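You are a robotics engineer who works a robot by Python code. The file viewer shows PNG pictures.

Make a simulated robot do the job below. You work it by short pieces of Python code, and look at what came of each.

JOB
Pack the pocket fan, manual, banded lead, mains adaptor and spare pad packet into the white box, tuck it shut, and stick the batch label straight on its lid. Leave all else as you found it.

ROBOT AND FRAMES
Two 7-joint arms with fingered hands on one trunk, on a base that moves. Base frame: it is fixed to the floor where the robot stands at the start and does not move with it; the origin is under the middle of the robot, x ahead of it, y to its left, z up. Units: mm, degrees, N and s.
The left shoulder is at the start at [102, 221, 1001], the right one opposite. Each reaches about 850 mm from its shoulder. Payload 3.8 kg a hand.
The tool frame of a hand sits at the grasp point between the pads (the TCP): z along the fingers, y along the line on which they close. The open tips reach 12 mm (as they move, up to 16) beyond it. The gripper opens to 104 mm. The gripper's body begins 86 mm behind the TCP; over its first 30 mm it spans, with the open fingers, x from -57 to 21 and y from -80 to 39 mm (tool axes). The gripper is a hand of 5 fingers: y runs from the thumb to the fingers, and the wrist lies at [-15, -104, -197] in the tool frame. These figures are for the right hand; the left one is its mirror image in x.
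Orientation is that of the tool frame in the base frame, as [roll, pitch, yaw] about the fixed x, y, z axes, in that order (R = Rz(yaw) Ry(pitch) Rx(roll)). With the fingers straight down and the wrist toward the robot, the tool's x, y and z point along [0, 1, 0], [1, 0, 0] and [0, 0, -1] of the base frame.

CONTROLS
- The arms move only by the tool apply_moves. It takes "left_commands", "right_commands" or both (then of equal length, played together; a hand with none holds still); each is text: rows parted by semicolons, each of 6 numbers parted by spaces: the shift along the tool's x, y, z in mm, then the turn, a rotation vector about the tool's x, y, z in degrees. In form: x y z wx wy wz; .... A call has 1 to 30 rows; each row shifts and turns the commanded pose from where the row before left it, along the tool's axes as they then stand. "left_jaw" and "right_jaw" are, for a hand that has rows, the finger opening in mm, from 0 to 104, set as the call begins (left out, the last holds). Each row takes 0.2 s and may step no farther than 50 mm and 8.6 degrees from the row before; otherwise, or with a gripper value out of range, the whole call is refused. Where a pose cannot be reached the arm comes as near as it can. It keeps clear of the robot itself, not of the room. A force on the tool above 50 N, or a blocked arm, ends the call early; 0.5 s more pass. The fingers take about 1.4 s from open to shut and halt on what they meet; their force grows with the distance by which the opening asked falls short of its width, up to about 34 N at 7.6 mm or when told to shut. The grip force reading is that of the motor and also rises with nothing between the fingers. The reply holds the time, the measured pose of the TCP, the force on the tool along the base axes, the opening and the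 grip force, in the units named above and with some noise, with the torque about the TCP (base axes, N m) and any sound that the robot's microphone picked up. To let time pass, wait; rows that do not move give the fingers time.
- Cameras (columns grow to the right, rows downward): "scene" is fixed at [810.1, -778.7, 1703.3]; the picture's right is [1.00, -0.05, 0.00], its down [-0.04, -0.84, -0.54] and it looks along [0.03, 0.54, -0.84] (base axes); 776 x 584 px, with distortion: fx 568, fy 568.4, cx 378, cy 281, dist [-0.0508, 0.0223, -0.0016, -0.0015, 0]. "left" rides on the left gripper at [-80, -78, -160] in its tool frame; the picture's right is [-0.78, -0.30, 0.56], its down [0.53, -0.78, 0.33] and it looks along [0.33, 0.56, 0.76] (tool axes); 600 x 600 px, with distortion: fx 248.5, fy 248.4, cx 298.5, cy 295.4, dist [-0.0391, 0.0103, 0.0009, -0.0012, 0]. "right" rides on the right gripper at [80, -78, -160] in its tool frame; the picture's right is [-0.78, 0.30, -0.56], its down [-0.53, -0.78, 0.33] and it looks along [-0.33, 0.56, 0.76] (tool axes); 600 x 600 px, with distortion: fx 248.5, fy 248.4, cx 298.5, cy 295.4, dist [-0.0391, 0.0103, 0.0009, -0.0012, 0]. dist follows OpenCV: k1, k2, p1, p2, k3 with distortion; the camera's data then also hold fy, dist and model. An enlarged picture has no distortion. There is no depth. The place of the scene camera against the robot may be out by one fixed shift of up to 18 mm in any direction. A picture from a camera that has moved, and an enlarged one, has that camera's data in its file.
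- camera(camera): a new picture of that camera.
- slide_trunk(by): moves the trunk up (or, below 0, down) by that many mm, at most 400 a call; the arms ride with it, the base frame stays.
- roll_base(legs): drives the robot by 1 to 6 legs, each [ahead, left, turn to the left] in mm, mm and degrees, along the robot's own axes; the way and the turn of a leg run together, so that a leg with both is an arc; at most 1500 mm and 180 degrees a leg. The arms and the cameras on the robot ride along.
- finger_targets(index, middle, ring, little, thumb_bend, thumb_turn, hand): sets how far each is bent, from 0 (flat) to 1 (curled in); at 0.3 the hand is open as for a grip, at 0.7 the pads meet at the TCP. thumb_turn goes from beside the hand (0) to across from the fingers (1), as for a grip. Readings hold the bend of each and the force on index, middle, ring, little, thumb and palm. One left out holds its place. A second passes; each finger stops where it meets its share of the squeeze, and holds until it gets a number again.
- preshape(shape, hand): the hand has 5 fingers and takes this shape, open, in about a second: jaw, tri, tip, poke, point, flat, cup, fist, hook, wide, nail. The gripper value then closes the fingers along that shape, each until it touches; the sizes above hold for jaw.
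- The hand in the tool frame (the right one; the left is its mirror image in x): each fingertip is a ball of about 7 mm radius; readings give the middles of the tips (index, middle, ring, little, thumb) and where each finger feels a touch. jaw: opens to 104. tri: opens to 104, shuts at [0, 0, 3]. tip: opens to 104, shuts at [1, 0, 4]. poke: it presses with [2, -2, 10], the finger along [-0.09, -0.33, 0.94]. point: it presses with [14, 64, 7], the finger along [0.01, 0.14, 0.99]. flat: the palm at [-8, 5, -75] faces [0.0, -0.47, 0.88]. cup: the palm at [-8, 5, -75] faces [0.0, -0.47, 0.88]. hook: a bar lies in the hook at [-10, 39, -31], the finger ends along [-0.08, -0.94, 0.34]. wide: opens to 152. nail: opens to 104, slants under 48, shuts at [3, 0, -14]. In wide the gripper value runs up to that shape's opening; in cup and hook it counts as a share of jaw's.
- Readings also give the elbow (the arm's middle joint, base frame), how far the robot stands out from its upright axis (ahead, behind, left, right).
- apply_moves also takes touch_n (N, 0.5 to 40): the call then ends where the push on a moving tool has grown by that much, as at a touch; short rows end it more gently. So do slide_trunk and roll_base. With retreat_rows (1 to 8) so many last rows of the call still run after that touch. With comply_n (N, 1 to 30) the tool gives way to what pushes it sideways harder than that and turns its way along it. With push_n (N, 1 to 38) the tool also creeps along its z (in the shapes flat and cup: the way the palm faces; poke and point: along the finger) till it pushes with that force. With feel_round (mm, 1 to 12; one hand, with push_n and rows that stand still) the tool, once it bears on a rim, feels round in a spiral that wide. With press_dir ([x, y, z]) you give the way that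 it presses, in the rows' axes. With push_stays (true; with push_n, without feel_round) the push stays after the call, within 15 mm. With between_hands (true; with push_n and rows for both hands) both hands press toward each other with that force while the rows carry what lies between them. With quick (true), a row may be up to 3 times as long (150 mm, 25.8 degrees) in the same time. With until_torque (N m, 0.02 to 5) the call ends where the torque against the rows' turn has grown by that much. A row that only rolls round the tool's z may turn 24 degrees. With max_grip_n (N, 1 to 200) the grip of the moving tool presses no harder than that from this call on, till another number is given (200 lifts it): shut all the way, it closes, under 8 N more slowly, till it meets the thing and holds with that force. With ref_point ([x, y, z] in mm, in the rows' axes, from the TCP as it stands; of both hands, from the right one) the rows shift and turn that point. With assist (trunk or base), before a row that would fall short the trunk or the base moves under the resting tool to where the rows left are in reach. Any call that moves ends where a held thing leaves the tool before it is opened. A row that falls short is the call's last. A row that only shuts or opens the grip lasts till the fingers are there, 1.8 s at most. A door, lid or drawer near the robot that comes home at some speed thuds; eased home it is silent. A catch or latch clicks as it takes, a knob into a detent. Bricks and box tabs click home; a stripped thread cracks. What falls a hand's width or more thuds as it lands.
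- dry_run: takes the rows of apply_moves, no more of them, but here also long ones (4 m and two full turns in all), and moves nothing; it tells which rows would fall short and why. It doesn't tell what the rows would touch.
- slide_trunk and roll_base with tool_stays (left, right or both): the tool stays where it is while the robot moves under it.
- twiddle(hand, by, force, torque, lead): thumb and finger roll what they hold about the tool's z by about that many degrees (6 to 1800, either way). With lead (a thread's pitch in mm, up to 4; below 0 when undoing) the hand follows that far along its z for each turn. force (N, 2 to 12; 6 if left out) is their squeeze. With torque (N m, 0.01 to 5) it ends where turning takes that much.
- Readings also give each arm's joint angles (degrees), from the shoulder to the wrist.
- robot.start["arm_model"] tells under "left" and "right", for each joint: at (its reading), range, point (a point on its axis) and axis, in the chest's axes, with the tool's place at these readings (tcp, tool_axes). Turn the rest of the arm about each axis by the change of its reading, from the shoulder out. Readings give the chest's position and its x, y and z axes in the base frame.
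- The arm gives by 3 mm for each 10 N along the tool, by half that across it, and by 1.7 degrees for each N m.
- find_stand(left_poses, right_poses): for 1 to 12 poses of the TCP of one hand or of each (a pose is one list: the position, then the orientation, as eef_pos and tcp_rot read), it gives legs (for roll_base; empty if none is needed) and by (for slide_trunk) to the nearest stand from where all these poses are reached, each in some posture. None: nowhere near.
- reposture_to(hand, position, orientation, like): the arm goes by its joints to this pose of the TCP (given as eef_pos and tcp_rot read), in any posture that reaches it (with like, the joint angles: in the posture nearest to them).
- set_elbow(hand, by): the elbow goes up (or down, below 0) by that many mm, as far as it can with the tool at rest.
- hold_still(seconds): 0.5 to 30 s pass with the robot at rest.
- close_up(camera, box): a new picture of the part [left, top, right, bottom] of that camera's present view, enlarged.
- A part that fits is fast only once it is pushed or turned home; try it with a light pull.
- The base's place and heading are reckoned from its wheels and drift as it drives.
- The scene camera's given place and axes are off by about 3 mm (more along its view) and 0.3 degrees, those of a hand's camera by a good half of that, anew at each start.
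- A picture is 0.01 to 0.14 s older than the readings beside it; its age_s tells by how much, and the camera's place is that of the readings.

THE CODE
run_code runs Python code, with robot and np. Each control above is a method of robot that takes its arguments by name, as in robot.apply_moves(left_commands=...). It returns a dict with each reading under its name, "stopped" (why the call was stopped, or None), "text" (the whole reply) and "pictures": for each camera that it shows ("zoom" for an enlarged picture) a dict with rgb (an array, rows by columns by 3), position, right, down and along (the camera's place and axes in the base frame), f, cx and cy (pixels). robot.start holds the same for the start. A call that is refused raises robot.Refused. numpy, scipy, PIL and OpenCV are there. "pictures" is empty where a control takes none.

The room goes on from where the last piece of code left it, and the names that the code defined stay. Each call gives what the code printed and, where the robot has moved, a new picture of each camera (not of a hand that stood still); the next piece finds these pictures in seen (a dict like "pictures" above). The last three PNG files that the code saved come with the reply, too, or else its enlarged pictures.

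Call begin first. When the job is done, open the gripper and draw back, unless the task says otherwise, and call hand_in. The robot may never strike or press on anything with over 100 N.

Request:
begin()

```text
The code runs in /workdir/runs/start0.
time_s: 0.0
left_eef_pos: [549.3, 162.3, 1010.8]
left_tcp_rot: [179.9, 0.0, 90.0]
left_contact_force: [0.1, -0.2, 0.5]
left_wrist_torque: [-0.03, 0.02, -0.03]
left_gripper_width: 103.7
left_finger_force: 0.0
left_shape: jaw
left_bend: [0.3, 0.3, 0.3, 0.3, 0.3, 0.97]
left_finger forces: [0.0, 0.1, 0.0, 0.1, 0.0, 0.0]
left_fingertips: [[-6.2, 57.6, 2.4], [11.1, 58.3, 4.0], [28.5, 60.0, -0.3], [43.0, 57.1, -19.5], [-0.1, -58.8, 2.6]]
left_joint angles: [96.8, 37.8, -38.0, 110.6, 58.1, -115.2, 47.9]
left_elbow: [341.2, 383.8, 971.8]
right_eef_pos: [409.6, -298.8, 978.7]
right_tcp_rot: [-179.9, -0.1, 90.0]
right_contact_force: [-0.2, 0.6, 0.1]
right_wrist_torque: [-0.05, 0.01, -0.01]
right_gripper_width: 103.4
right_finger_force: 0.0
right_shape: jaw
right_bend: [0.3, 0.3, 0.3, 0.3, 0.3, 0.97]
right_finger forces: [0.1, 0.0, 0.0, 0.1, 0.1, 0.1]
right_fingertips: [[6.0, 58.3, 3.2], [-11.0, 58.3, 4.2], [-27.3, 59.0, 0.0], [-43.4, 56.8, -19.1], [-0.2, -59.1, 2.2]]
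right_joint angles: [63.1, 120.6, -12.8, 137.0, 109.0, -65.4, 37.5]
right_elbow: [20.9, -476.9, 1125.0]
trunk travel left (down, up): [-100.0, 356.0]
robot x, y, heading: [-0.1, 3.4, 0.2]
stands out: [626.0, 316.0, 464.0, 556.0]
chest position: [63.5, -0.3, 1013.9]
chest axes: [[0.9459, 0.0, -0.3245], [0.0, 1.0, 0.0], [0.3245, 0.0, 0.9459]]
at 0 s; pictures: scene, right, left
```

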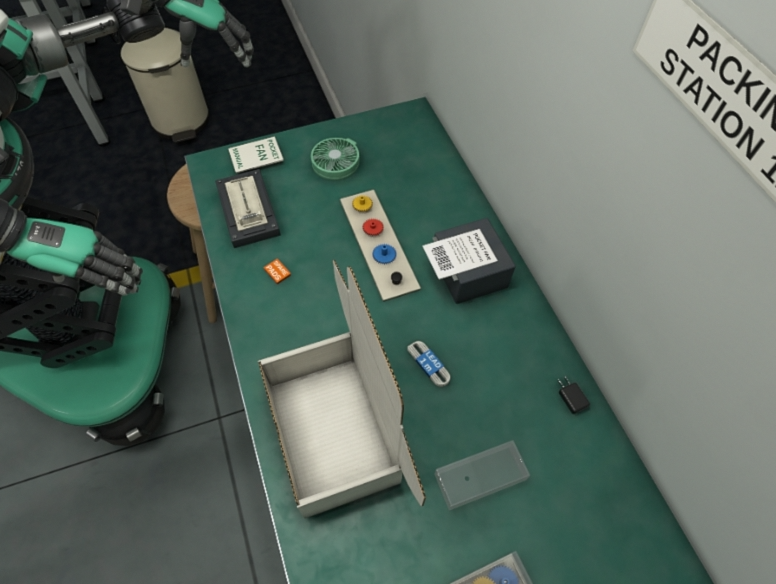

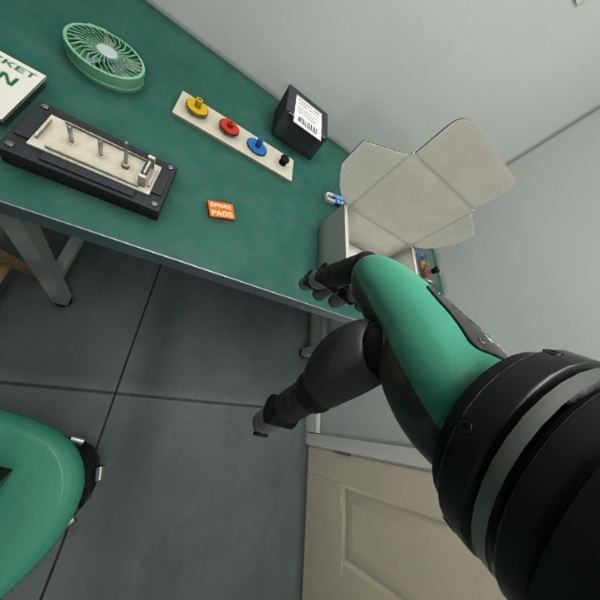

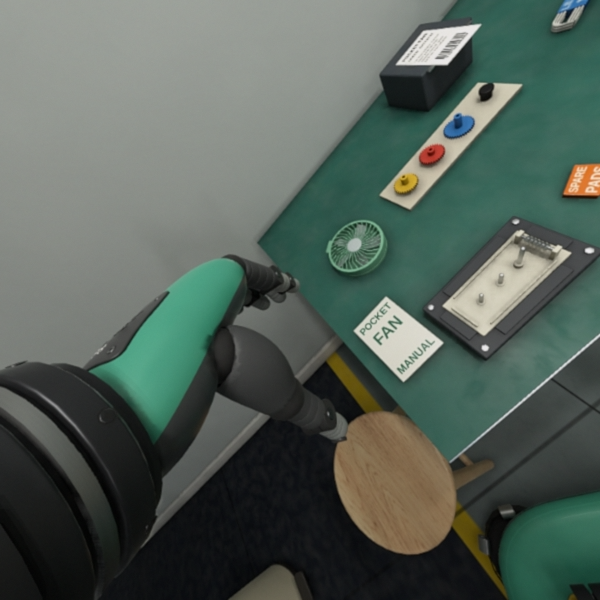

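```python
import json
print(robot.start.keys())
for k,v in robot.start.items():
    if k not in('pictures','text'): print(k, v)
for c,p in robot.start['pictures'].items():
    print(c,{k:v for k,v in p.items() if k!='rgb'})
r=robot.close_up(camera='scene',box=[230,240,480,530])
r=robot.close_up(camera='scene',box=[200,110,400,310])
r=robot.close_up(camera='scene',box=[390,190,610,430])
```

```text
dict_keys(['stopped', 'text', 'time_s', 'left_eef_pos', 'left_tcp_rot', 'left_contact_force', 'left_wrist_torque', 'left_gripper_width', 'left_finger_force', 'left_shape', 'left_bend', 'left_finger forces', 'left_fingertips', 'left_joint angles', 'left_elbow', 'right_eef_pos', 'right_tcp_rot', 'right_contact_force', 'right_wrist_torque', 'right_gripper_width', 'right_finger_force', 'right_shape', 'right_bend', 'right_finger forces', 'right_fingertips', 'right_joint angles', 'right_elbow', 'trunk travel left (down, up)', 'robot x, y, heading', 'stands out', 'chest position', 'chest axes', 'pictures', 'arm_model'])
stopped None
time_s 0.0
left_eef_pos [549.3, 162.3, 1010.8]
left_tcp_rot [179.9, 0.0, 90.0]
left_contact_force [0.1, -0.2, 0.5]
left_wrist_torque [-0.03, 0.02, -0.03]
left_gripper_width 103.7
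left_finger_force 0.0
left_shape jaw
left_bend [0.3, 0.3, 0.3, 0.3, 0.3, 0.97]
left_finger forces [0.0, 0.1, 0.0, 0.1, 0.0, 0.0]
left_fingertips [[-6.2, 57.6, 2.4], [11.1, 58.3, 4.0], [28.5, 60.0, -0.3], [43.0, 57.1, -19.5], [-0.1, -58.8, 2.6]]
left_joint angles [96.8, 37.8, -38.0, 110.6, 58.1, -115.2, 47.9]
left_elbow [341.2, 383.8, 971.8]
right_eef_pos [409.6, -298.8, 978.7]
right_tcp_rot [-179.9, -0.1, 90.0]
right_contact_force [-0.2, 0.6, 0.1]
right_wrist_torque [-0.05, 0.01, -0.01]
right_gripper_width 103.4
right_finger_force 0.0
right_shape jaw
right_bend [0.3, 0.3, 0.3, 0.3, 0.3, 0.97]
right_finger forces [0.1, 0.0, 0.0, 0.1, 0.1, 0.1]
right_fingertips [[6.0, 58.3, 3.2], [-11.0, 58.3, 4.2], [-27.3, 59.0, 0.0], [-43.4, 56.8, -19.1], [-0.2, -59.1, 2.2]]
right_joint angles [63.1, 120.6, -12.8, 137.0, 109.0, -65.4, 37.5]
right_elbow [20.9, -476.9, 1125.0]
trunk travel left (down, up) [-100.0, 356.0]
robot x, y, heading [-0.1, 3.4, 0.2]
stands out [626.0, 316.0, 464.0, 556.0]
chest position [63.5, -0.3, 1013.9]
chest axes [[0.9459, 0.0, -0.3245], [0.0, 1.0, 0.0], [0.3245, 0.0, 0.9459]]
arm_model {'left': {'at': [96.81, 37.84, -38.03, 110.58, 58.12, -115.17, 47.87], 'range': [[-66.0, 170.0], [-23.0, 147.0], [-147.0, 147.0], [2.0, 144.0], [-164.0, 164.0], [-115.0, 115.0], [-172.0, 172.0]], 'point': [[39.6, 152.1, 0.2], [39.6, 221.1, 0.2], [108.3, 274.9, 8.4], [277.0, 385.9, 52.0], [300.3, 327.4, 141.0], [297.7, 177.7, 306.3], [343.2, 177.7, 275.5]], 'axis': [[0.0, -1.0, 0.0], [-0.1188, 0.0, 0.9929], [-0.7841, -0.6135, -0.0938], [0.553, -0.622, -0.5543], [0.012, 0.6712, -0.7412], [-0.4155, -0.6709, -0.6142], [-0.8283, -0.0001, 0.5603]], 'slides': [False, False, False, False, False, False, False], 'tcp': [460.4, 162.7, 153.6], 'tool_axes': [[-0.0002, 1.0, -0.0001], [0.946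, 0.0002, 0.3243], [0.3243, -0.0001, -0.946]]}, 'right': {'at': [63.05, 120.65, -12.78, 137.05, 108.97, -65.38, 37.47], 'range': [[-66.0, 170.0], [-23.0, 147.0], [-147.0, 147.0], [2.0, 144.0], [-164.0, 164.0], [-115.0, 115.0], [-172.0, 172.0]], 'point': [[39.6, -152.0, 0.2], [39.6, -221.1, 0.2], [-0.2, -296.4, 20.4], [-75.0, -475.6, 90.8], [7.7, -437.4, 150.7], [174.8, -314.1, 232.0], [220.4, -314.0, 201.2]], 'axis': [[0.0, -1.0, 0.0], [-0.4529, 0.0, -0.8916], [-0.4545, -0.8603, 0.2309], [-0.6479, 0.4972, 0.5771], [0.7492, 0.5529, 0.3647], [0.3409, -0.794, 0.5034], [0.8284, 0.0005, -0.5602]], 'slides': [False, False, False, False, False, False, False], 'tcp': [337.6, -298.9, 79.3], 'tool_axes': [[-0.0001, 1.0, 0.0007], [0.9459, -0.0001, 0.3245], [0.3245, 0.0007, -0.9459]]}}
scene {'position': array([ 810.1, -778.7, 1703.3]), 'right': array([ 0.9987, -0.0515,  0.    ]), 'down': array([-0.0435, -0.8432, -0.5359]), 'along': array([ 0.0276,  0.5352, -0.8443]), 'f': 568.0, 'cx': 378.0, 'cy': 281.0, 'fy': 568.4, 'dist': array([-0.0508,  0.0223, -0.0016, -0.0015,  0.    ]), 'model': 'radial', 'age_s': 0.039}
right {'position': array([ 332.9, -219. , 1139.9]), 'right': array([ 0.296 , -0.7765,  0.5563]), 'down': array([-0.7768, -0.5345, -0.3328]), 'along': array([ 0.5558, -0.3336, -0.7615]), 'f': 248.5, 'cx': 298.5, 'cy': 295.4, 'fy': 248.4, 'dist': array([-0.0391,  0.0103,  0.0009, -0.0012,  0.    ]), 'model': 'radial', 'age_s': 0.047}
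left {'position': array([ 471.9,   83. , 1170.3]), 'right': array([-0.2963, -0.7764, -0.5563]), 'down': array([-0.7772,  0.5345, -0.332 ]), 'along': array([ 0.5551,  0.334 , -0.7617]), 'f': 248.5, 'cx': 298.5, 'cy': 295.4, 'fy': 248.4, 'dist': array([-0.0391,  0.0103,  0.0009, -0.0012,  0.    ]), 'model': 'radial', 'age_s': 0.018}
at 0 s; pictures: 002_zoom.png, 003_zoom.png, 004_zoom.png
```

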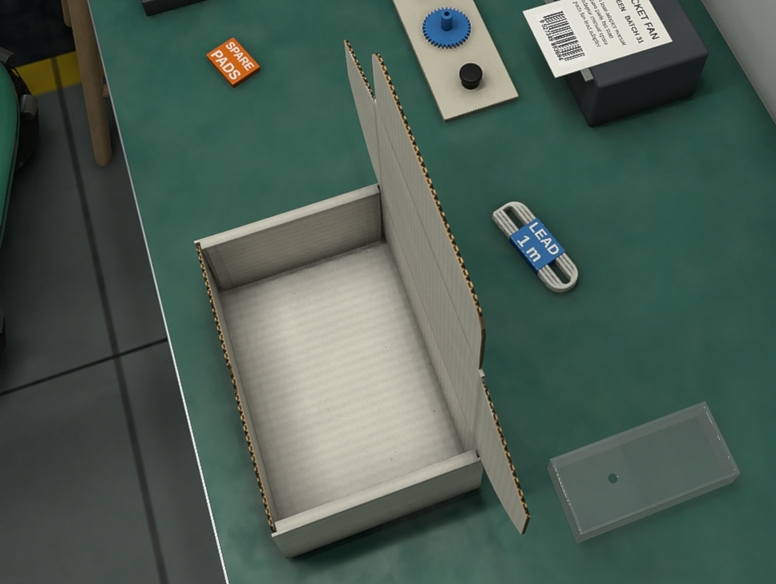

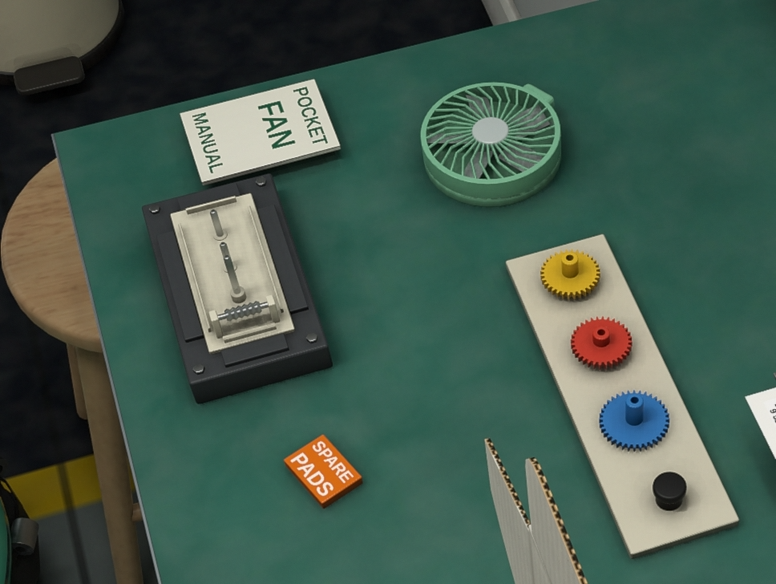

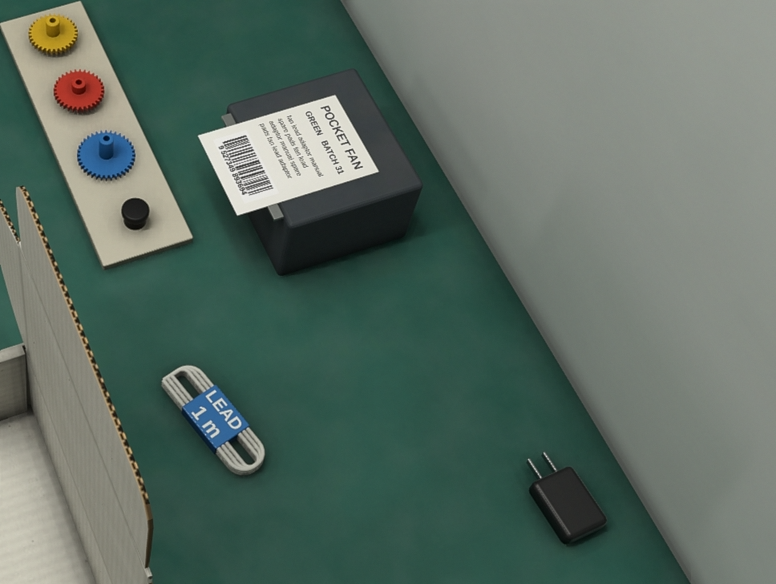

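```python
import cv2, numpy as np
from PIL import Image, ImageDraw
from scipy.spatial.transform import Rotation as Rot
np.set_printoptions(precision=1,suppress=True)
def ray(p,uv):
    uv=np.array(uv,float)
    f=p['f']; fy=p.get('fy',f)
    K=np.array([[f,0,p['cx']],[0,fy,p['cy']],[0,0,1.]])
    d=p.get('dist',None)
    if d is None: d=np.zeros(5)
    n=cv2.undistortPoints(uv.reshape(1,1,2),K,np.array(d,float)).ravel()
    v=np.array(p['right'])*n[0]+np.array(p['down'])*n[1]+np.array(p['along'])
    return np.array(p['position'],float), v/np.linalg.norm(v)
def onz(p,uv,z):
    o,v=ray(p,uv); return o+v*(z-o[2])/v[2]
def onplane(p,uv,p0,n):
    o,v=ray(p,uv); return o+v*np.dot(np.array(p0)-o,n)/np.dot(v,n)
def tri(*obs):
    A=np.zeros((3,3));b=np.zeros(3);rs=[]
    for p,uv in obs:
        o,v=ray(p,uv);M=np.eye(3)-np.outer(v,v);A+=M;b+=M@o;rs.append((o,v))
    x=np.linalg.solve(A,b)
    return x,[round(float(np.linalg.norm(np.cross(x-o,v))),1) for o,v in rs]
def proj(p,X):
    X=np.atleast_2d(np.array(X,float))-np.array(p['position'])
    c=np.stack([X@np.array(p['right']),X@np.array(p['down']),X@np.array(p['along'])],1)
    f=p['f']; fy=p.get('fy',f)
    K=np.array([[f,0,p['cx']],[0,fy,p['cy']],[0,0,1.]])
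    d=p.get('dist',None)
    if d is None: d=np.zeros(5)
    uv,_=cv2.projectPoints(c,np.zeros(3),np.zeros(3),K,np.array(d,float))
    return uv.reshape(-1,2)
S0=robot.start['pictures']['scene'];R0=robot.start['pictures']['right'];L0=robot.start['pictures']['left']
print('pads',tri((S0,(277,270)),(R0,(221,210)),(L0,(585,181))))
print('fanhub',tri((S0,(335,154)),(R0,(106,51)),(L0,(354,244))))
print('black knob',tri((S0,(397,277)),(R0,(285,159)),(L0,(487,90))))
print('board corner',tri((S0,(420,289)),(R0,(293,161)),(L0,(521,85))))
print('board corner2',tri((S0,(383,300)),(R0,(291,180))))
print('board corner3',tri((S0,(340,198)),(R0,(172,112)),(L0,(410,209))))
print('table corner',tri((S0,(185,156)),(L0,(449,463))))
print('table corner2',tri((S0,(425,97)),(L0,(258,242))))
print('label corner',tri((S0,(423,245)),(L0,(447,65))))
print('label corner',tri((S0,(438,278)),(L0,(481,24))))
rz=robot.close_up(camera='right',box=[300,90,540,330])
rz2=robot.close_up(camera='left',box=[360,0,520,160])
rz3=robot.close_up(camera='left',box=[300,200,480,390])
print({k:v for k,v in rz['pictures']['zoom'].items() if k!='rgb'})
```

```text
pads (array([ 644.6, -173.1,  792.8]), [6.2, 5.5, 2.5])
fanhub (array([761. , 106.3, 810.7]), [8.5, 5.8, 3.1])
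black knob (array([ 871.1, -211.3,  806.3]), [8.2, 4.8, 4.1])
board corner (array([ 887.4, -240.9,  794.7]), [32.4, 11.2, 41.2])
board corner2 (array([ 845.2, -248.8,  793.3]), [4.4, 4.4])
board corner3 (array([768.2,  -3.9, 792.9]), [9.4, 6.9, 3.6])
table corner (array([427.3, 145.5, 795. ]), [2.5, 2.5])
table corner2 (array([977.7, 313. , 785. ]), [7.7, 7.7])
label corner (array([ 919.5, -176.8,  861.3]), [6.0, 6.0])
label corner (array([ 940. , -248.5,  862.2]), [4.5, 4.5])
{'position': array([ 332.9, -219. , 1139.9]), 'right': array([ 0.3, -0.8,  0.6]), 'down': array([-0.8, -0.5, -0.3]), 'along': array([ 0.6, -0.3, -0.8]), 'f': 594.3, 'cx': -3.8, 'cy': 514.1, 'age_s': 0.047}
at 0 s; pictures: 005_zoom.png, 006_zoom.png, 007_zoom.png
```

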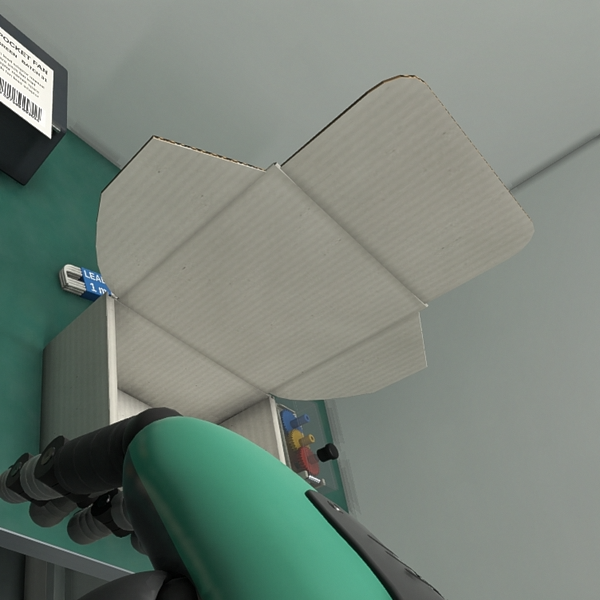

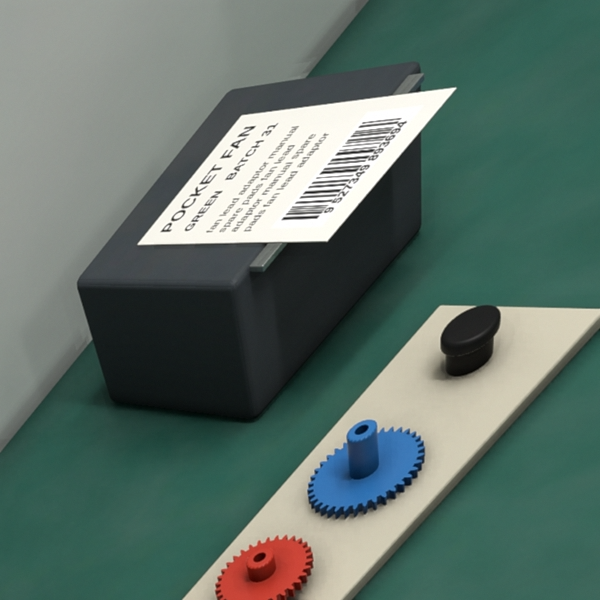

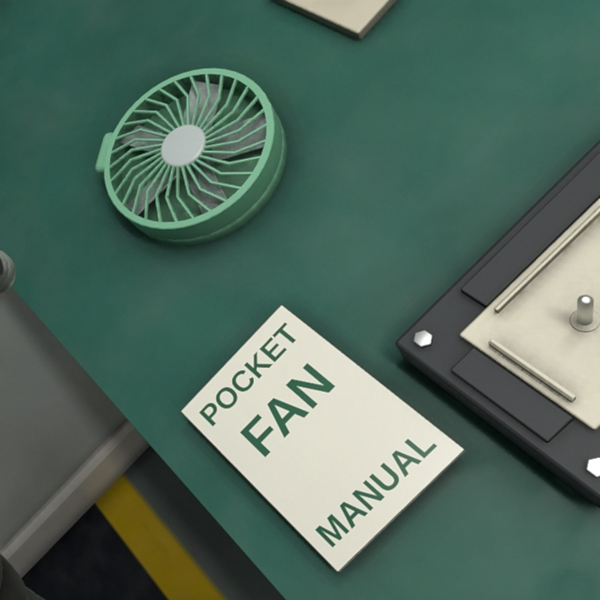

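```python
def zoom(cam,box):
    return robot.close_up(camera=cam,box=list(map(int,box)))['pictures']['zoom']
SZ1=zoom('scene',[230,240,480,530]);SZ2=zoom('scene',[200,110,400,310]);SZ3=zoom('scene',[390,190,610,430])
RZ1=rz['pictures']['zoom'];LZ2=rz2['pictures']['zoom'];LZ3=rz3['pictures']['zoom']
RZ2=zoom('right',[0,0,200,200]);RZ3=zoom('right',[170,70,340,240]);LZ4=zoom('left',[420,140,600,360])
```

```text
at 0 s; pictures: 011_zoom.png, 012_zoom.png, 013_zoom.png
```

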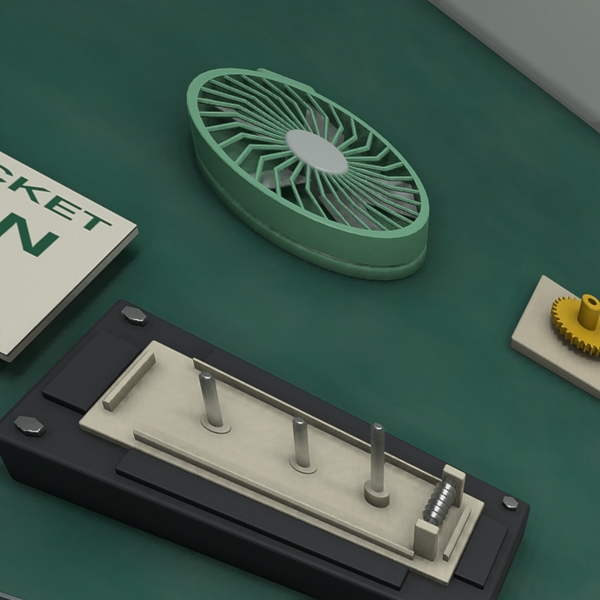

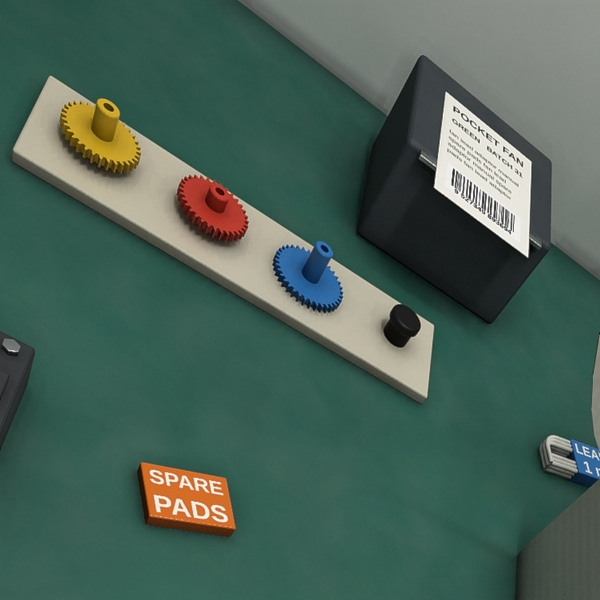

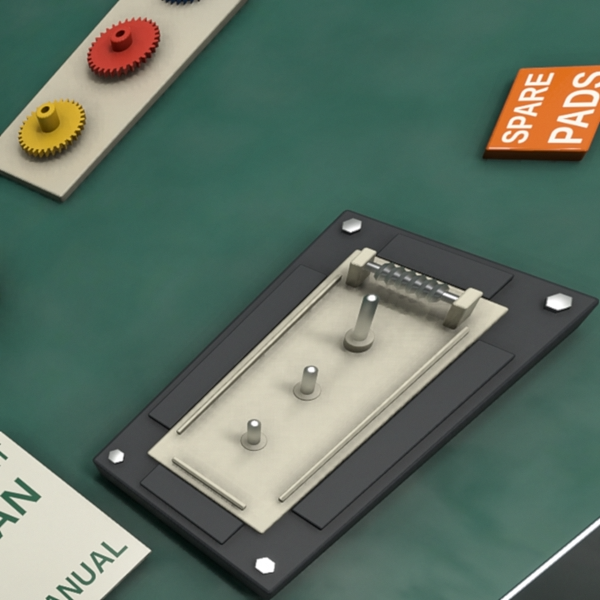

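```python
pts={
'fanhub':[(SZ2,(490,130)),(RZ2,(317,153)),(LZ3,(183,146))],
'man_c':[(SZ2,(340,147)),(RZ2,(137,226)),(LZ3,(281,306))],
'bolt1':[(SZ2,(261,182)),(RZ2,(134,314)),(LZ4,(116,456))],
'bolt2':[(SZ2,(154,210)),(RZ2,(29,424)),(LZ4,(265,565))],
'bolt3':[(SZ2,(311,338)),(RZ2,(510,502)),(LZ4,(351,225))],
'yellow':[(SZ2,(570,257)),(RZ3,(108,106)),(LZ4,(45,109))],
'red':[(SZ2,(601,332)),(RZ3,(220,191)),(LZ4,(120,33))],
'blue':[(SZ2,(634,400)),(RZ3,(324,248)),(LZ2,(362,430))],
'padsTL':[(SZ2,(323,435)),(RZ3,(141,463)),(LZ4,(487,149))],
'padsTR':[(SZ2,(362,478)),(RZ3,(226,478)),(LZ4,(520,68))],
'lab_nl':[(SZ3,(198,135)),(RZ3,(434,187)),(LZ2,(328,241))],
'lab_nr':[(SZ3,(238,214)),(RZ3,(528,257)),(LZ2,(456,88))],
'lab_fl':[(SZ3,(335,96)),(RZ3,(446,92)),(LZ2,(138,244))],
'lab_fr':[(SZ3,(378,171)),(RZ3,(531,159)),(LZ2,(220,114))],
}
A=[];b=[]
for k,o in pts.items():
    x,res=tri(*o[1:])
    oo,v=ray(*o[0]);M=np.eye(3)-np.outer(v,v)
    A.append(M);b.append(M@(x-oo))
    print(k,x,res,M@(x-oo))
sh=np.linalg.lstsq(np.vstack(A),np.hstack(b),rcond=None)[0];print(sh)
```

```text
fanhub [764.3 104.8 802.5] [1.9, 1.9] [  1.9 -10.6 -10.7]
man_c [650.2 106.6 791.9] [2.4, 2.4] [ 0.9 -9.1 -9.2]
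bolt1 [595.5  62.1 805.4] [2.2, 2.2] [ 0.  -8.9 -8.6]
bolt2 [520.4  39.4 806.6] [2.5, 2.5] [-0.  -8.1 -7.5]
bolt3 [638.7 -83.9 806.7] [1.5, 1.5] [ 0.1 -9.1 -7.2]
yellow [817.5 -28.4 812. ] [1.1, 1.1] [  0.1 -10.5  -9. ]
red [836.5 -91.  806.3] [1.0, 1.0] [  0.4 -10.7  -8.4]
blue [ 854.2 -152.9  813.1] [0.9, 0.9] [ -0.8 -10.2  -7.4]
padsTL [ 645.4 -151.4  787.5] [1.4, 1.4] [-1.3 -9.6 -6.5]
padsTR [ 672.3 -186.6  788. ] [1.2, 1.2] [-1.4 -9.1 -5.8]
lab_nl [ 921.8 -184.4  854.5] [0.6, 0.6] [ -1.1 -11.   -8. ]
lab_nr [ 944.1 -257.   855. ] [0.4, 0.4] [ -1.5 -11.2  -7.3]
lab_fl [1033.7 -152.2  853.4] [0.5, 0.5] [  1.1 -11.2  -8.2]
lab_fr [1074.6 -224.1  849.8] [2.0, 2.0] [ 18.4 -15.8  -5.3]
[  1.5 -18.4   2.2]
at 0 s; pictures: none, as the robot has not moved
```

```python
SH=np.array([0.3,-16.0,-1.5])
def fix(p):
    q=dict(p);q['position']=np.array(p['position'],float)+SH;return q
S0f,SZ1f,SZ2f,SZ3f=map(fix,(S0,SZ1,SZ2,SZ3))
print('hingeL',tri((SZ1f,(379,185)),(RZ1,(111,294))))
print('hingeR',tri((SZ1f,(477,453)),(RZ1,(274,396))))
print('lidTL',tri((SZ1f,(375,98)),(RZ1,(277,164))))
print('lidTR',tri((SZ1f,(483,372)),(RZ1,(427,305))))
print('wingL',tri((SZ1f,(347,40)),(RZ1,(155,137))))
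print('wingR',tri((SZ1f,(526,531)),(RZ1,(426,366))))
print('tuckL',tri((SZ1f,(378,54)),(RZ1,(410,76))))
print('tuckR',tri((SZ1f,(483,330)),(RZ1,(534,230))))
print('botLback',onz(RZ1,(44,349),782))
for z in (840,850,860):
  print(z,[onz(SZ1f,uv,z) for uv in [(196,243),(379,185),(479,458),(274,536)]])
print('bottom',[onz(SZ1f,uv,782) for uv in [(289,559),(481,485),(221,290),(384,240)]])
print('table',[onz(S0f,uv,782) for uv in [(185,156),(425,97),(289,583),(715,583)]])
print('adaptor',[onz(SZ3f,uv,800) for uv in [(530,485),(570,466),(607,523),(568,541),(529,459),(545,454)]])
print('lead',[onz(SZ3f,uv,792) for uv in [(176,368),(254,470),(182,408),(215,386),(249,427),(217,450)]])
print('manual',[onz(SZ2f,uv,790) for uv in [(180,113),(316,79),(340,147),(203,181)]])
print('manual',[onz(LZ3,uv,790) for uv in [(338,570),(182,411),(281,306),(463,450)]])
print('pads',[onz(SZ2f,uv,788) for uv in [(323,435),(362,478),(324,503),(285,460)]])
print('fan',[onz(SZ2f,uv,803) for uv in [(421,135),(561,128),(490,83),(492,180),(540,92)]])
print('clearbox',[onz(SZ1f,uv,790) for uv in [(550,461),(706,402),(739,472),(579,541)]])
```

```text
hingeL (array([ 788. , -364.7,  870.7]), [1.5, 1.5])
hingeR (array([ 853.8, -584.3,  871.3]), [2.4, 2.4])
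lidTL (array([ 790.7, -372.8, 1019.3]), [0.8, 0.8])
lidTR (array([ 852.9, -573.6, 1019.2]), [1.4, 1.4])
wingL (array([ 769.3, -297.7,  984.1]), [0.6, 0.6])
wingR (array([ 876.9, -656.7,  981.7]), [6.0, 6.0])
tuckL (array([ 795.6, -386.2, 1094.8]), [0.7, 0.7])
tuckR (array([ 853.6, -568.1, 1093.9]), [7.8, 7.8])
botLback [ 788.9 -360.9  782. ]
840 [array([ 633.8, -396.4,  840. ]), array([ 786.5, -350.4,  840. ]), array([ 855.1, -582.1,  840. ]), array([ 703.8, -629.2,  840. ])]
850 [array([ 635.8, -401. ,  850. ]), array([ 786.8, -355.5,  850. ]), array([ 854.6, -584.5,  850. ]), array([ 705. , -631.1,  850. ])]
860 [array([ 637.9, -405.6,  860. ]), array([ 787. , -360.7,  860. ]), array([ 854.1, -587. ,  860. ]), array([ 706.3, -633.1,  860. ])]
bottom [array([ 708.4, -635.2,  782. ]), array([ 858.2, -588.5,  782. ]), array([ 646.1, -414.9,  782. ]), array([ 787.9, -375.2,  782. ])]
table [array([425.2, 141.9, 782. ]), array([981.9, 310.2, 782. ]), array([ 685.2, -723.3,  782. ]), array([1307. , -760.7,  782. ])]
adaptor [array([1134.3, -457. ,  800. ]), array([1165.5, -444.5,  800. ]), array([1180.8, -486.9,  800. ]), array([1151.1, -498.1,  800. ]), array([1137.9, -437.8,  800. ]), array([1150. , -434.7,  800. ])]
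lead [array([ 896.5, -350.3,  792. ]), array([ 944.7, -432.9,  792. ]), array([ 898.1, -382.6,  792. ]), array([ 923.8, -366.4,  792. ]), array([ 944.9, -400. ,  792. ]), array([ 920.1, -416.4,  792. ])]
manual [array([523.5, 151.6, 790. ]), array([626.3, 183.3, 790. ]), array([647.8, 109.3, 790. ]), array([547. ,  79.7, 790. ])]
manual [array([525.1, 147.4, 790. ]), array([625.8, 179.2, 790. ]), array([648.7, 107.7, 790. ]), array([547.5,  75.9, 790. ])]
pads [array([ 646.1, -154.6,  788. ]), array([ 673.4, -190.6,  788. ]), array([ 649.1, -208.9,  788. ]), array([ 621.7, -173.6,  788. ])]
fan [array([710.4, 105.7, 803. ]), array([815.7, 107.5, 803. ]), array([762.8, 158.1, 803. ]), array([763.2,  57.3, 803. ]), array([800.9, 146.4, 803. ])]
clearbox [array([ 913.4, -574.9,  790. ]), array([1044.5, -535. ,  790. ]), array([1060.4, -590.9,  790. ]), array([ 929.1, -635.1,  790. ])]
at 0 s; pictures: none, as the robot has not moved
```

```python
import time
TH=np.radians(16.8)
U=np.array([np.cos(TH),np.sin(TH),0]);V=np.array([-np.sin(TH),np.cos(TH),0]);Z=np.array([0,0,1.])
def T(x): x=np.array(x,float);return np.array([x@U,x@V,x[2]])
def B(u,v=None,z=None):
    if v is None: u,v,z=u
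    return U*u+V*v+Z*z
print('legs',T(onz(R0,(63,302),0)),T(onz(R0,(306,354),0)))
print('stool leg',T(onz(S0f,(212,321),0)), T(onz(L0,(493,465),0)))
print('stool top',tri((S0f,(167,195)),(L0,(400,553))), T(onz(L0,(393,482),450)),T(onz(L0,(393,482),600)))
for z in (100,200,300):
    print(z,[onz(S0f,uv,z) for uv in [(170,295),(160,370),(120,415),(80,425),(0,385),(140,260)]],[onz(R0,uv,z) for uv in [(85,480),(40,425)]])
print('wheel',onz(S0f,(135,440),0),onz(S0f,(178,305),30))
z=zoom('scene',[0,180,300,460])
z=zoom('scene',[400,480,600,584])
```

```text
legs [563.9 -29.8   0. ] [  567.2 -1099.2     0. ]
stool leg [324.2  60.6   0. ] [314.9  60.6   0. ]
stool top (array([207.9, 443.1, 320.3]), [11.0, 11.0]) [462.3 216.5 450. ] [465.1 159.6 600. ]
100 [array([173.5, 200.9, 100. ]), array([180.7, -67.4, 100. ]), array([  83.5, -205.9,  100. ]), array([ -28.7, -231.5,  100. ]), array([-303.3,  -95.6,  100. ]), array([ 49. , 347.7, 100. ])] [array([ 125.6, -257.4,  100. ]), array([211.8, -75.7, 100. ])]
200 [array([213.3, 138.7, 200. ]), array([ 220. , -112.8,  200. ]), array([ 128.9, -242.7,  200. ]), array([  23.7, -266.6,  200. ]), array([-233.7, -139.3,  200. ]), array([ 96.5, 276.4, 200. ])] [array([ 145.6, -253.7,  200. ]), array([223.5, -89.5, 200. ])]
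300 [array([253. ,  76.6, 300. ]), array([ 259.3, -158.2,  300. ]), array([ 174.3, -279.4,  300. ]), array([  76. , -301.8,  300. ]), array([-164.2, -182.9,  300. ]), array([144. , 205.1, 300. ])] [array([ 165.5, -250.1,  300. ]), array([ 235.1, -103.3,  300. ])]
wheel [  98.7 -250.7    0. ] [178.9 202.9  30. ]
at 0 s; pictures: 014_zoom.png, 015_zoom.png
```

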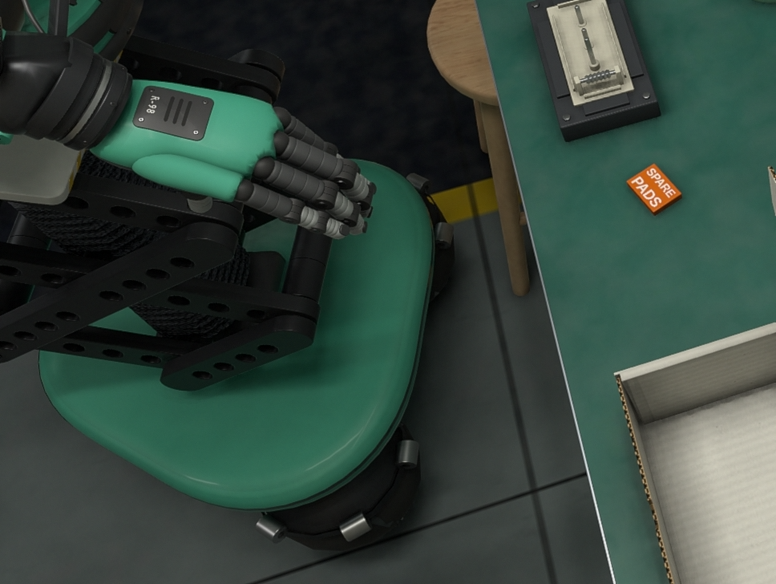

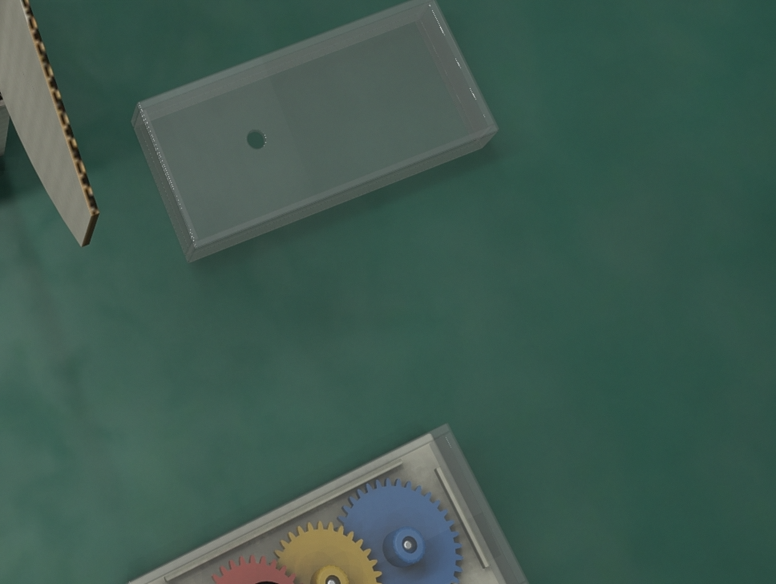

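```python
ST={'r':robot.start}
LOG=[]
def upd(r):
    ST['r']=r; return r
def Rm(rpy): return Rot.from_euler('xyz',rpy,degrees=True).as_matrix()
def rpy(R): return Rot.from_matrix(R).as_euler('xyz',degrees=True)
def pose(h):
    r=ST['r'];return np.array(r[h+'_eef_pos'],float),Rm(r[h+'_tcp_rot'])
RT=np.stack([U,V,Z],1)   # table->base
def tpose(h):
    p,R=pose(h);return RT.T@p,RT.T@R
def Rax(ax,deg): 
    ax=np.array(ax,float);return Rot.from_rotvec(ax/np.linalg.norm(ax)*np.radians(deg)).as_matrix()
RD=np.array([[0,1,0],[1,0,0],[0,0,-1.]]).T
def down(yaw=0,tilt=0,side=0):
    # table-frame orientation. tilt>0: fingers point forward (about tool x); side: about tool y
    return Rax([0,0,1],yaw)@RD@Rax([1,0,0],-tilt)@Rax([0,1,0],side)
def rows_between(p0,R0,p1,R1,n):
    rv=Rot.from_matrix(R0.T@R1).as_rotvec()
    out=[];R=R0
    for i in range(n):
        d=R.T@(p1-p0)/n
        out.append(np.r_[d,np.degrees(rv)/n]);R=R@Rot.from_rotvec(rv/n).as_matrix()
    return out
def nrows(p0,R0,p1,R1,step,astep):
    a=np.degrees(np.linalg.norm(Rot.from_matrix(R0.T@R1).as_rotvec()))
    return max(1,int(np.ceil(max(np.linalg.norm(p1-p0)/step,a/astep)-1e-6)))
def fmt(rows): return '; '.join(' '.join('%.3f'%x for x in r) for r in rows)
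def plan(paths,step=30,astep=7):
    # paths: {hand:[(p,R),...]} in the table frame, equal counts
    cur={h:tpose(h) for h in paths};rows={h:[] for h in paths}
    for i in range(len(next(iter(paths.values())))):
        tg={}
        for h in paths:
            p,R=paths[h][i]
            tg[h]=(cur[h][0] if p is None else np.array(p,float),cur[h][1] if R is None else R)
        n=max(nrows(*cur[h],*tg[h],step,astep) for h in paths)
        for h in paths:
            rows[h]+=rows_between(*cur[h],*tg[h],n);cur[h]=tg[h]
    return rows
def show(h):
    r=ST['r'];p,R=tpose(h)
    print(h,'p',p,'z',np.round(R[:,2],2).tolist(),'y',np.round(R[:,1],2).tolist(),'F',RT.T@np.array(r[h+'_contact_force']),'w',r[h+'_gripper_width'],'gf',r[h+'_finger_force'],'ff',r[h+'_finger forces'])
def extra(r):
    for l in r['text'].split('\n'):
        k=l.split(':')[0]
        if k not in r and l.strip() and not l.startswith('at '): print('  >>',l)
        elif 'sound' in k or 'heard' in k: print('  >>',l)
def go(paths,step=30,astep=7,jaw=None,still=0,quiet=False,**kw):
    rows=plan(paths,step,astep)
    for h in rows: rows[h]+= [np.zeros(6)]*still
    n=len(next(iter(rows.values())))
    for i in range(0,n,30):
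        a={h+'_commands':fmt(rows[h][i:i+30]) for h in rows}
        if jaw is not None:
            for h in rows:
                j=jaw.get(h) if isinstance(jaw,dict) else jaw
                if j is not None: a[h+'_jaw']=j
        r=upd(robot.apply_moves(**a,**kw))
        extra(r)
        if r['stopped']: print('STOPPED',r['stopped']);break
    if not quiet:
        for h in rows: show(h)
    return r
def mv(h,p=None,R=None,**kw): return go({h:[(p,R)]},**kw)
def rel(h,d,**kw): return mv(h,tpose(h)[0]+np.array(d,float),None,**kw)
def dry(paths,step=400,astep=60):
    rows=plan(paths,step,astep)
    r=robot.dry_run(**{h+'_commands':fmt(rows[h]) for h in rows});print(r['text']);return r
def P6(p,R): return list(map(float,RT@np.array(p,float)))+list(map(float,rpy(RT@R)))
print(down(0,30))
r=robot.find_stand(left_poses=[P6((761,-119,795),down(-45)),P6((599,-47,790),down(-90)),P6((571,-691,800),down(-90)),P6((571,-691,960),down(-90))])
print(r['text'])
r=robot.find_stand(left_poses=[P6((761,-119,795),down(-45)),P6((599,-47,790),down(-90))])
print(r['text'])
dry({'left':[((560,-50,1010),down(-45)),((599,-47,800),down(-90))]})
```

```text
[[ 0.   0.9  0.5]
 [ 1.   0.   0. ]
 [ 0.   0.5 -0.9]]
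legs: [[300.0, -300.0, 0.0]]
by: 0.0
legs: [[75.0, -75.0, 0.0]]
by: 0.0
every row is in reach
left fingertips at the last pose, as now bent (base frame): [[598.0, 71.0, 796.0], [615.0, 75.0, 795.0], [631.0, 79.0, 799.0], [645.0, 86.0, 818.0], [570.0, 185.0, 797.0]]
at 0 s; pictures: scene
```

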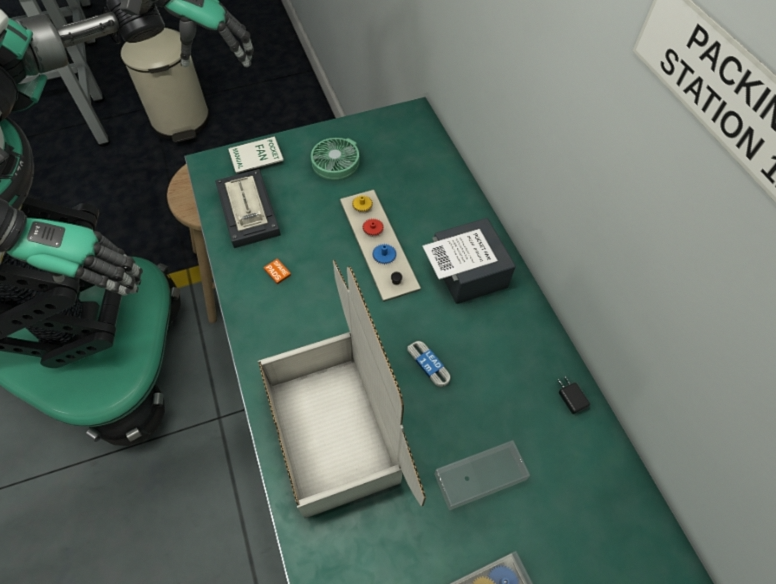

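```python
r=upd(robot.slide_trunk(by=130));print(r['text'])
def base():
    x,y,h=ST['r']['robot x, y, heading'];return T((x,y,0))[:2],h-16.8
def drive(u,v,head=0,**kw):
    x,y,h=ST['r']['robot x, y, heading']
    d=B(u,v,0)-np.array([x,y,0]);hh=np.radians(h)
    loc=Rax([0,0,1],-h)@d
    legs=[[float(loc[0]),float(loc[1]),0.0]]
    if abs(head+16.8-h)>0.7: legs.append([0,0,float(head+16.8-h)])
    r=upd(robot.roll_base(legs=legs,**kw));extra(r);print('base',base(),r['stopped']);return r
drive(60,-330,0)
show('left');show('right')
```

```text
time_s: 2.2
left_eef_pos: [551.0, 162.0, 1138.2]
left_tcp_rot: [-179.8, 0.0, 90.1]
left_contact_force: [-0.4, 0.2, -0.1]
left_wrist_torque: [0.0, 0.0, -0.01]
left_gripper_width: 103.7
left_finger_force: 0.0
left_shape: jaw
left_bend: [0.3, 0.3, 0.3, 0.3, 0.3, 0.97]
left_finger forces: [0.0, 0.0, 0.0, 0.0, 0.1, 0.1]
left_fingertips: [[-6.2, 57.6, 2.4], [11.1, 58.3, 4.0], [28.5, 60.0, -0.3], [43.0, 57.1, -19.5], [-0.1, -58.8, 2.6]]
left_joint angles: [79.9, 30.1, -33.9, 101.3, 46.0, -112.6, 38.3]
left_elbow: [306.6, 354.8, 1100.5]
right_eef_pos: [410.4, -298.7, 1107.8]
right_tcp_rot: [-179.8, -0.2, 90.0]
right_contact_force: [-0.4, -0.1, -0.5]
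right_wrist_torque: [0.02, 0.04, -0.03]
right_gripper_width: 103.4
right_finger_force: 0.1
right_shape: jaw
right_bend: [0.3, 0.3, 0.3, 0.3, 0.3, 0.97]
right_finger forces: [0.0, 0.0, 0.1, 0.0, 0.0, 0.0]
right_fingertips: [[6.0, 58.3, 3.2], [-11.0, 58.3, 4.2], [-27.3, 59.0, 0.0], [-43.4, 56.8, -19.1], [-0.2, -59.1, 2.2]]
right_joint angles: [30.9, 101.9, 3.9, 131.0, 92.3, -74.6, 42.6]
right_elbow: [53.1, -505.3, 1221.5]
trunk travel left (down, up): [-230.0, 226.0]
robot x, y, heading: [-0.1, 3.4, 0.2]
stands out: [627.0, 316.0, 431.0, 581.0]
chest position: [10.6, 0.3, 1157.1]
chest axes: [[0.9908, 0.0, -0.1357], [0.0, 1.0, 0.0001], [0.1357, -0.0001, 0.9908]]
base (array([  60. , -332.5]), -0.3000000000000007) None
left p [ 606.4 -175.  1139.5] z [-0.0, 0.0, -1.0] y [1.0, -0.0, -0.0] F [-0.5  0.8  1.4] w 103.7 gf 0.0 ff [0.1, 0.1, 0.0, 0.0, 0.0, 0.1]
right p [ 465.9 -635.7 1109.2] z [0.0, 0.0, -1.0] y [1.0, -0.0, -0.0] F [-0.7  0.3  0.6] w 103.4 gf 0.1 ff [0.1, 0.0, 0.0, 0.1, 0.1, 0.0]
at 5 s; pictures: scene, right, left
```

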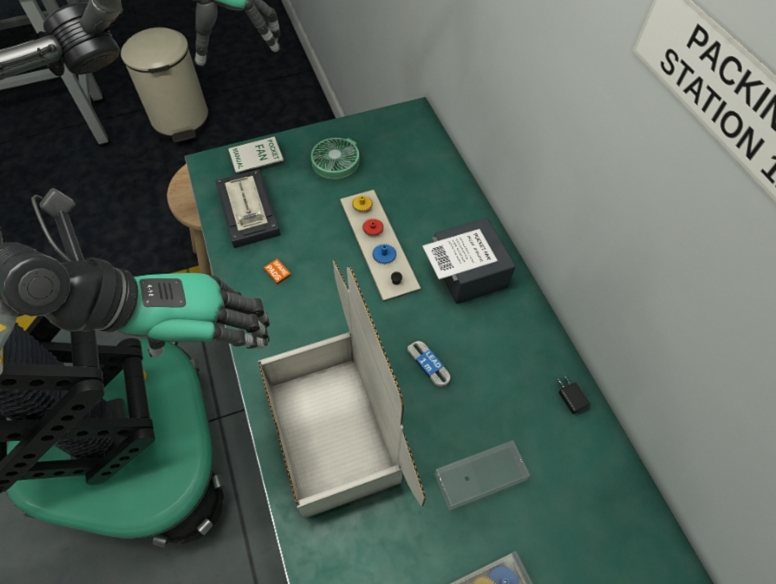

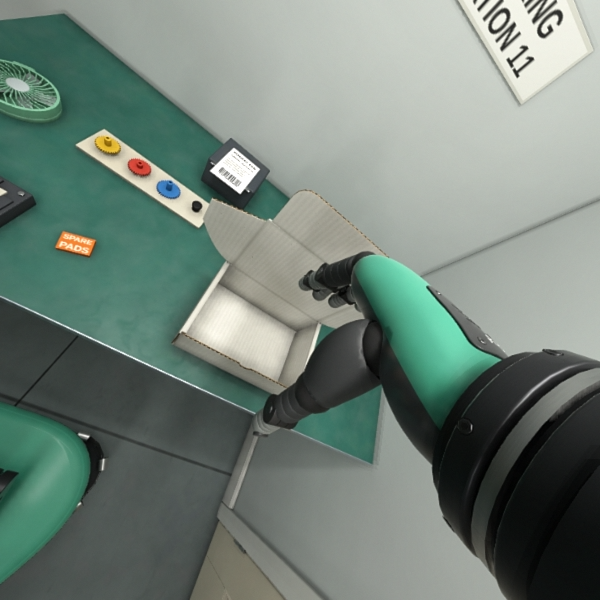

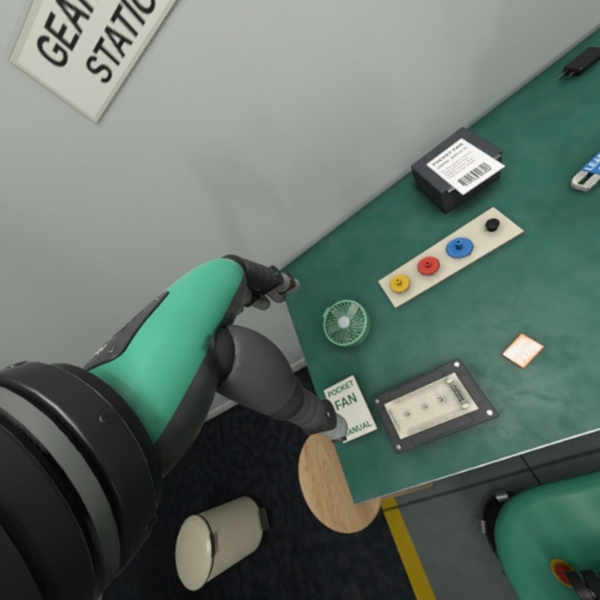

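```python
def cam(c):
    p=robot.camera(camera=c)['pictures'][c]
    return fix(p) if c=='scene' else p
def look(c,ctr,rad):
    p=cam(c)
    ctr=np.array(ctr,float)
    uv=proj(p,B(ctr))[0]
    d=np.dot(B(ctr)-p['position'],p['along']);s=p['f']*rad/d
    H,W=p['rgb'].shape[:2]
    s=max(s,W/14)
    box=[max(0,uv[0]-s),max(0,uv[1]-s),min(W,uv[0]+s),min(H,uv[1]+s)]
    z=zoom(c,box)
    return fix(z) if c=='scene' else z
def rect(p,o,ex,ey,xr,yr,name,px=800,grid=20,marks=(),sx=1,sy=1):
    # plane o+a*ex+b*ey (table frame); a runs to the right times sx, b runs up times sy
    o,ex,ey=[np.array(t,float) for t in (o,ex,ey)]
    s=px/max(xr[1]-xr[0],yr[1]-yr[0]);W=int((xr[1]-xr[0])*s);H=int((yr[1]-yr[0])*s)
    a=(xr[0]+np.arange(W)/s) if sx>0 else (xr[1]-np.arange(W)/s)
    b=(yr[1]-np.arange(H)/s) if sy>0 else (yr[0]+np.arange(H)/s)
    A_,B_=np.meshgrid(a,b)
    X=(o+A_[...,None]*ex+B_[...,None]*ey).reshape(-1,3)@RT.T-np.array(p['position'])
    c=np.stack([X@np.array(p['right']),X@np.array(p['down']),X@np.array(p['along'])],1)
    x=c[:,0]/c[:,2];y=c[:,1]/c[:,2];d=p.get('dist',np.zeros(5));r2=x*x+y*y
    k=1+d[0]*r2+d[1]*r2*r2
    xd=x*k+2*d[2]*x*y+d[3]*(r2+2*x*x);yd=y*k+d[2]*(r2+2*y*y)+2*d[3]*x*y
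    mx=(xd*p['f']+p['cx']).reshape(H,W).astype('f4');my=(yd*p.get('fy',p['f'])+p['cy']).reshape(H,W).astype('f4')
    mx[c[:,2].reshape(H,W)<=0]=-10
    im=Image.fromarray(cv2.remap(np.ascontiguousarray(p['rgb']),mx,my,cv2.INTER_CUBIC)).convert('RGBA')
    ov=Image.new('RGBA',im.size);dr=ImageDraw.Draw(ov)
    fx=lambda a:(a-xr[0])*s if sx>0 else (xr[1]-a)*s
    fy=lambda b:(yr[1]-b)*s if sy>0 else (b-yr[0])*s
    if grid:
        for g in np.arange(np.ceil(xr[0]/grid)*grid,xr[1],grid):
            dr.line([fx(g),0,fx(g),H],fill=(255,255,0,70));dr.text((fx(g)+2,2),'%d'%g,fill=(255,60,60,255))
        for g in np.arange(np.ceil(yr[0]/grid)*grid,yr[1],grid):
            dr.line([0,fy(g),W,fy(g)],fill=(255,255,0,70));dr.text((2,fy(g)+1),'%d'%g,fill=(255,60,60,255))
    for m in marks: dr.ellipse([fx(m[0])-3,fy(m[1])-3,fx(m[0])+3,fy(m[1])+3],outline=(255,0,255,255))
    im=Image.alpha_composite(im,ov).convert('RGB')
    if name: im.save(name+'.png')
    return im
def top(p,ctr,rad,name,**kw):
    return rect(p,(0,0,ctr[2]),(0,1,0),(1,0,0),(ctr[1]-rad,ctr[1]+rad),(ctr[0]-rad,ctr[0]+rad),name,sx=-1,**kw)
def ltop(c,ctr,rad,name,**kw):
    p=look(c,ctr,rad*1.35);top(p,ctr,rad,name,**kw);return p
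LF1=ltop('left',(761,-119,803),80,'a',grid=10)
RB1=ltop('right',(571,-691,870),150,'b')
SB1=ltop('scene',(571,-691,870),150,'c')
```

```text
at 5 s; pictures: a.png, b.png, c.png
```

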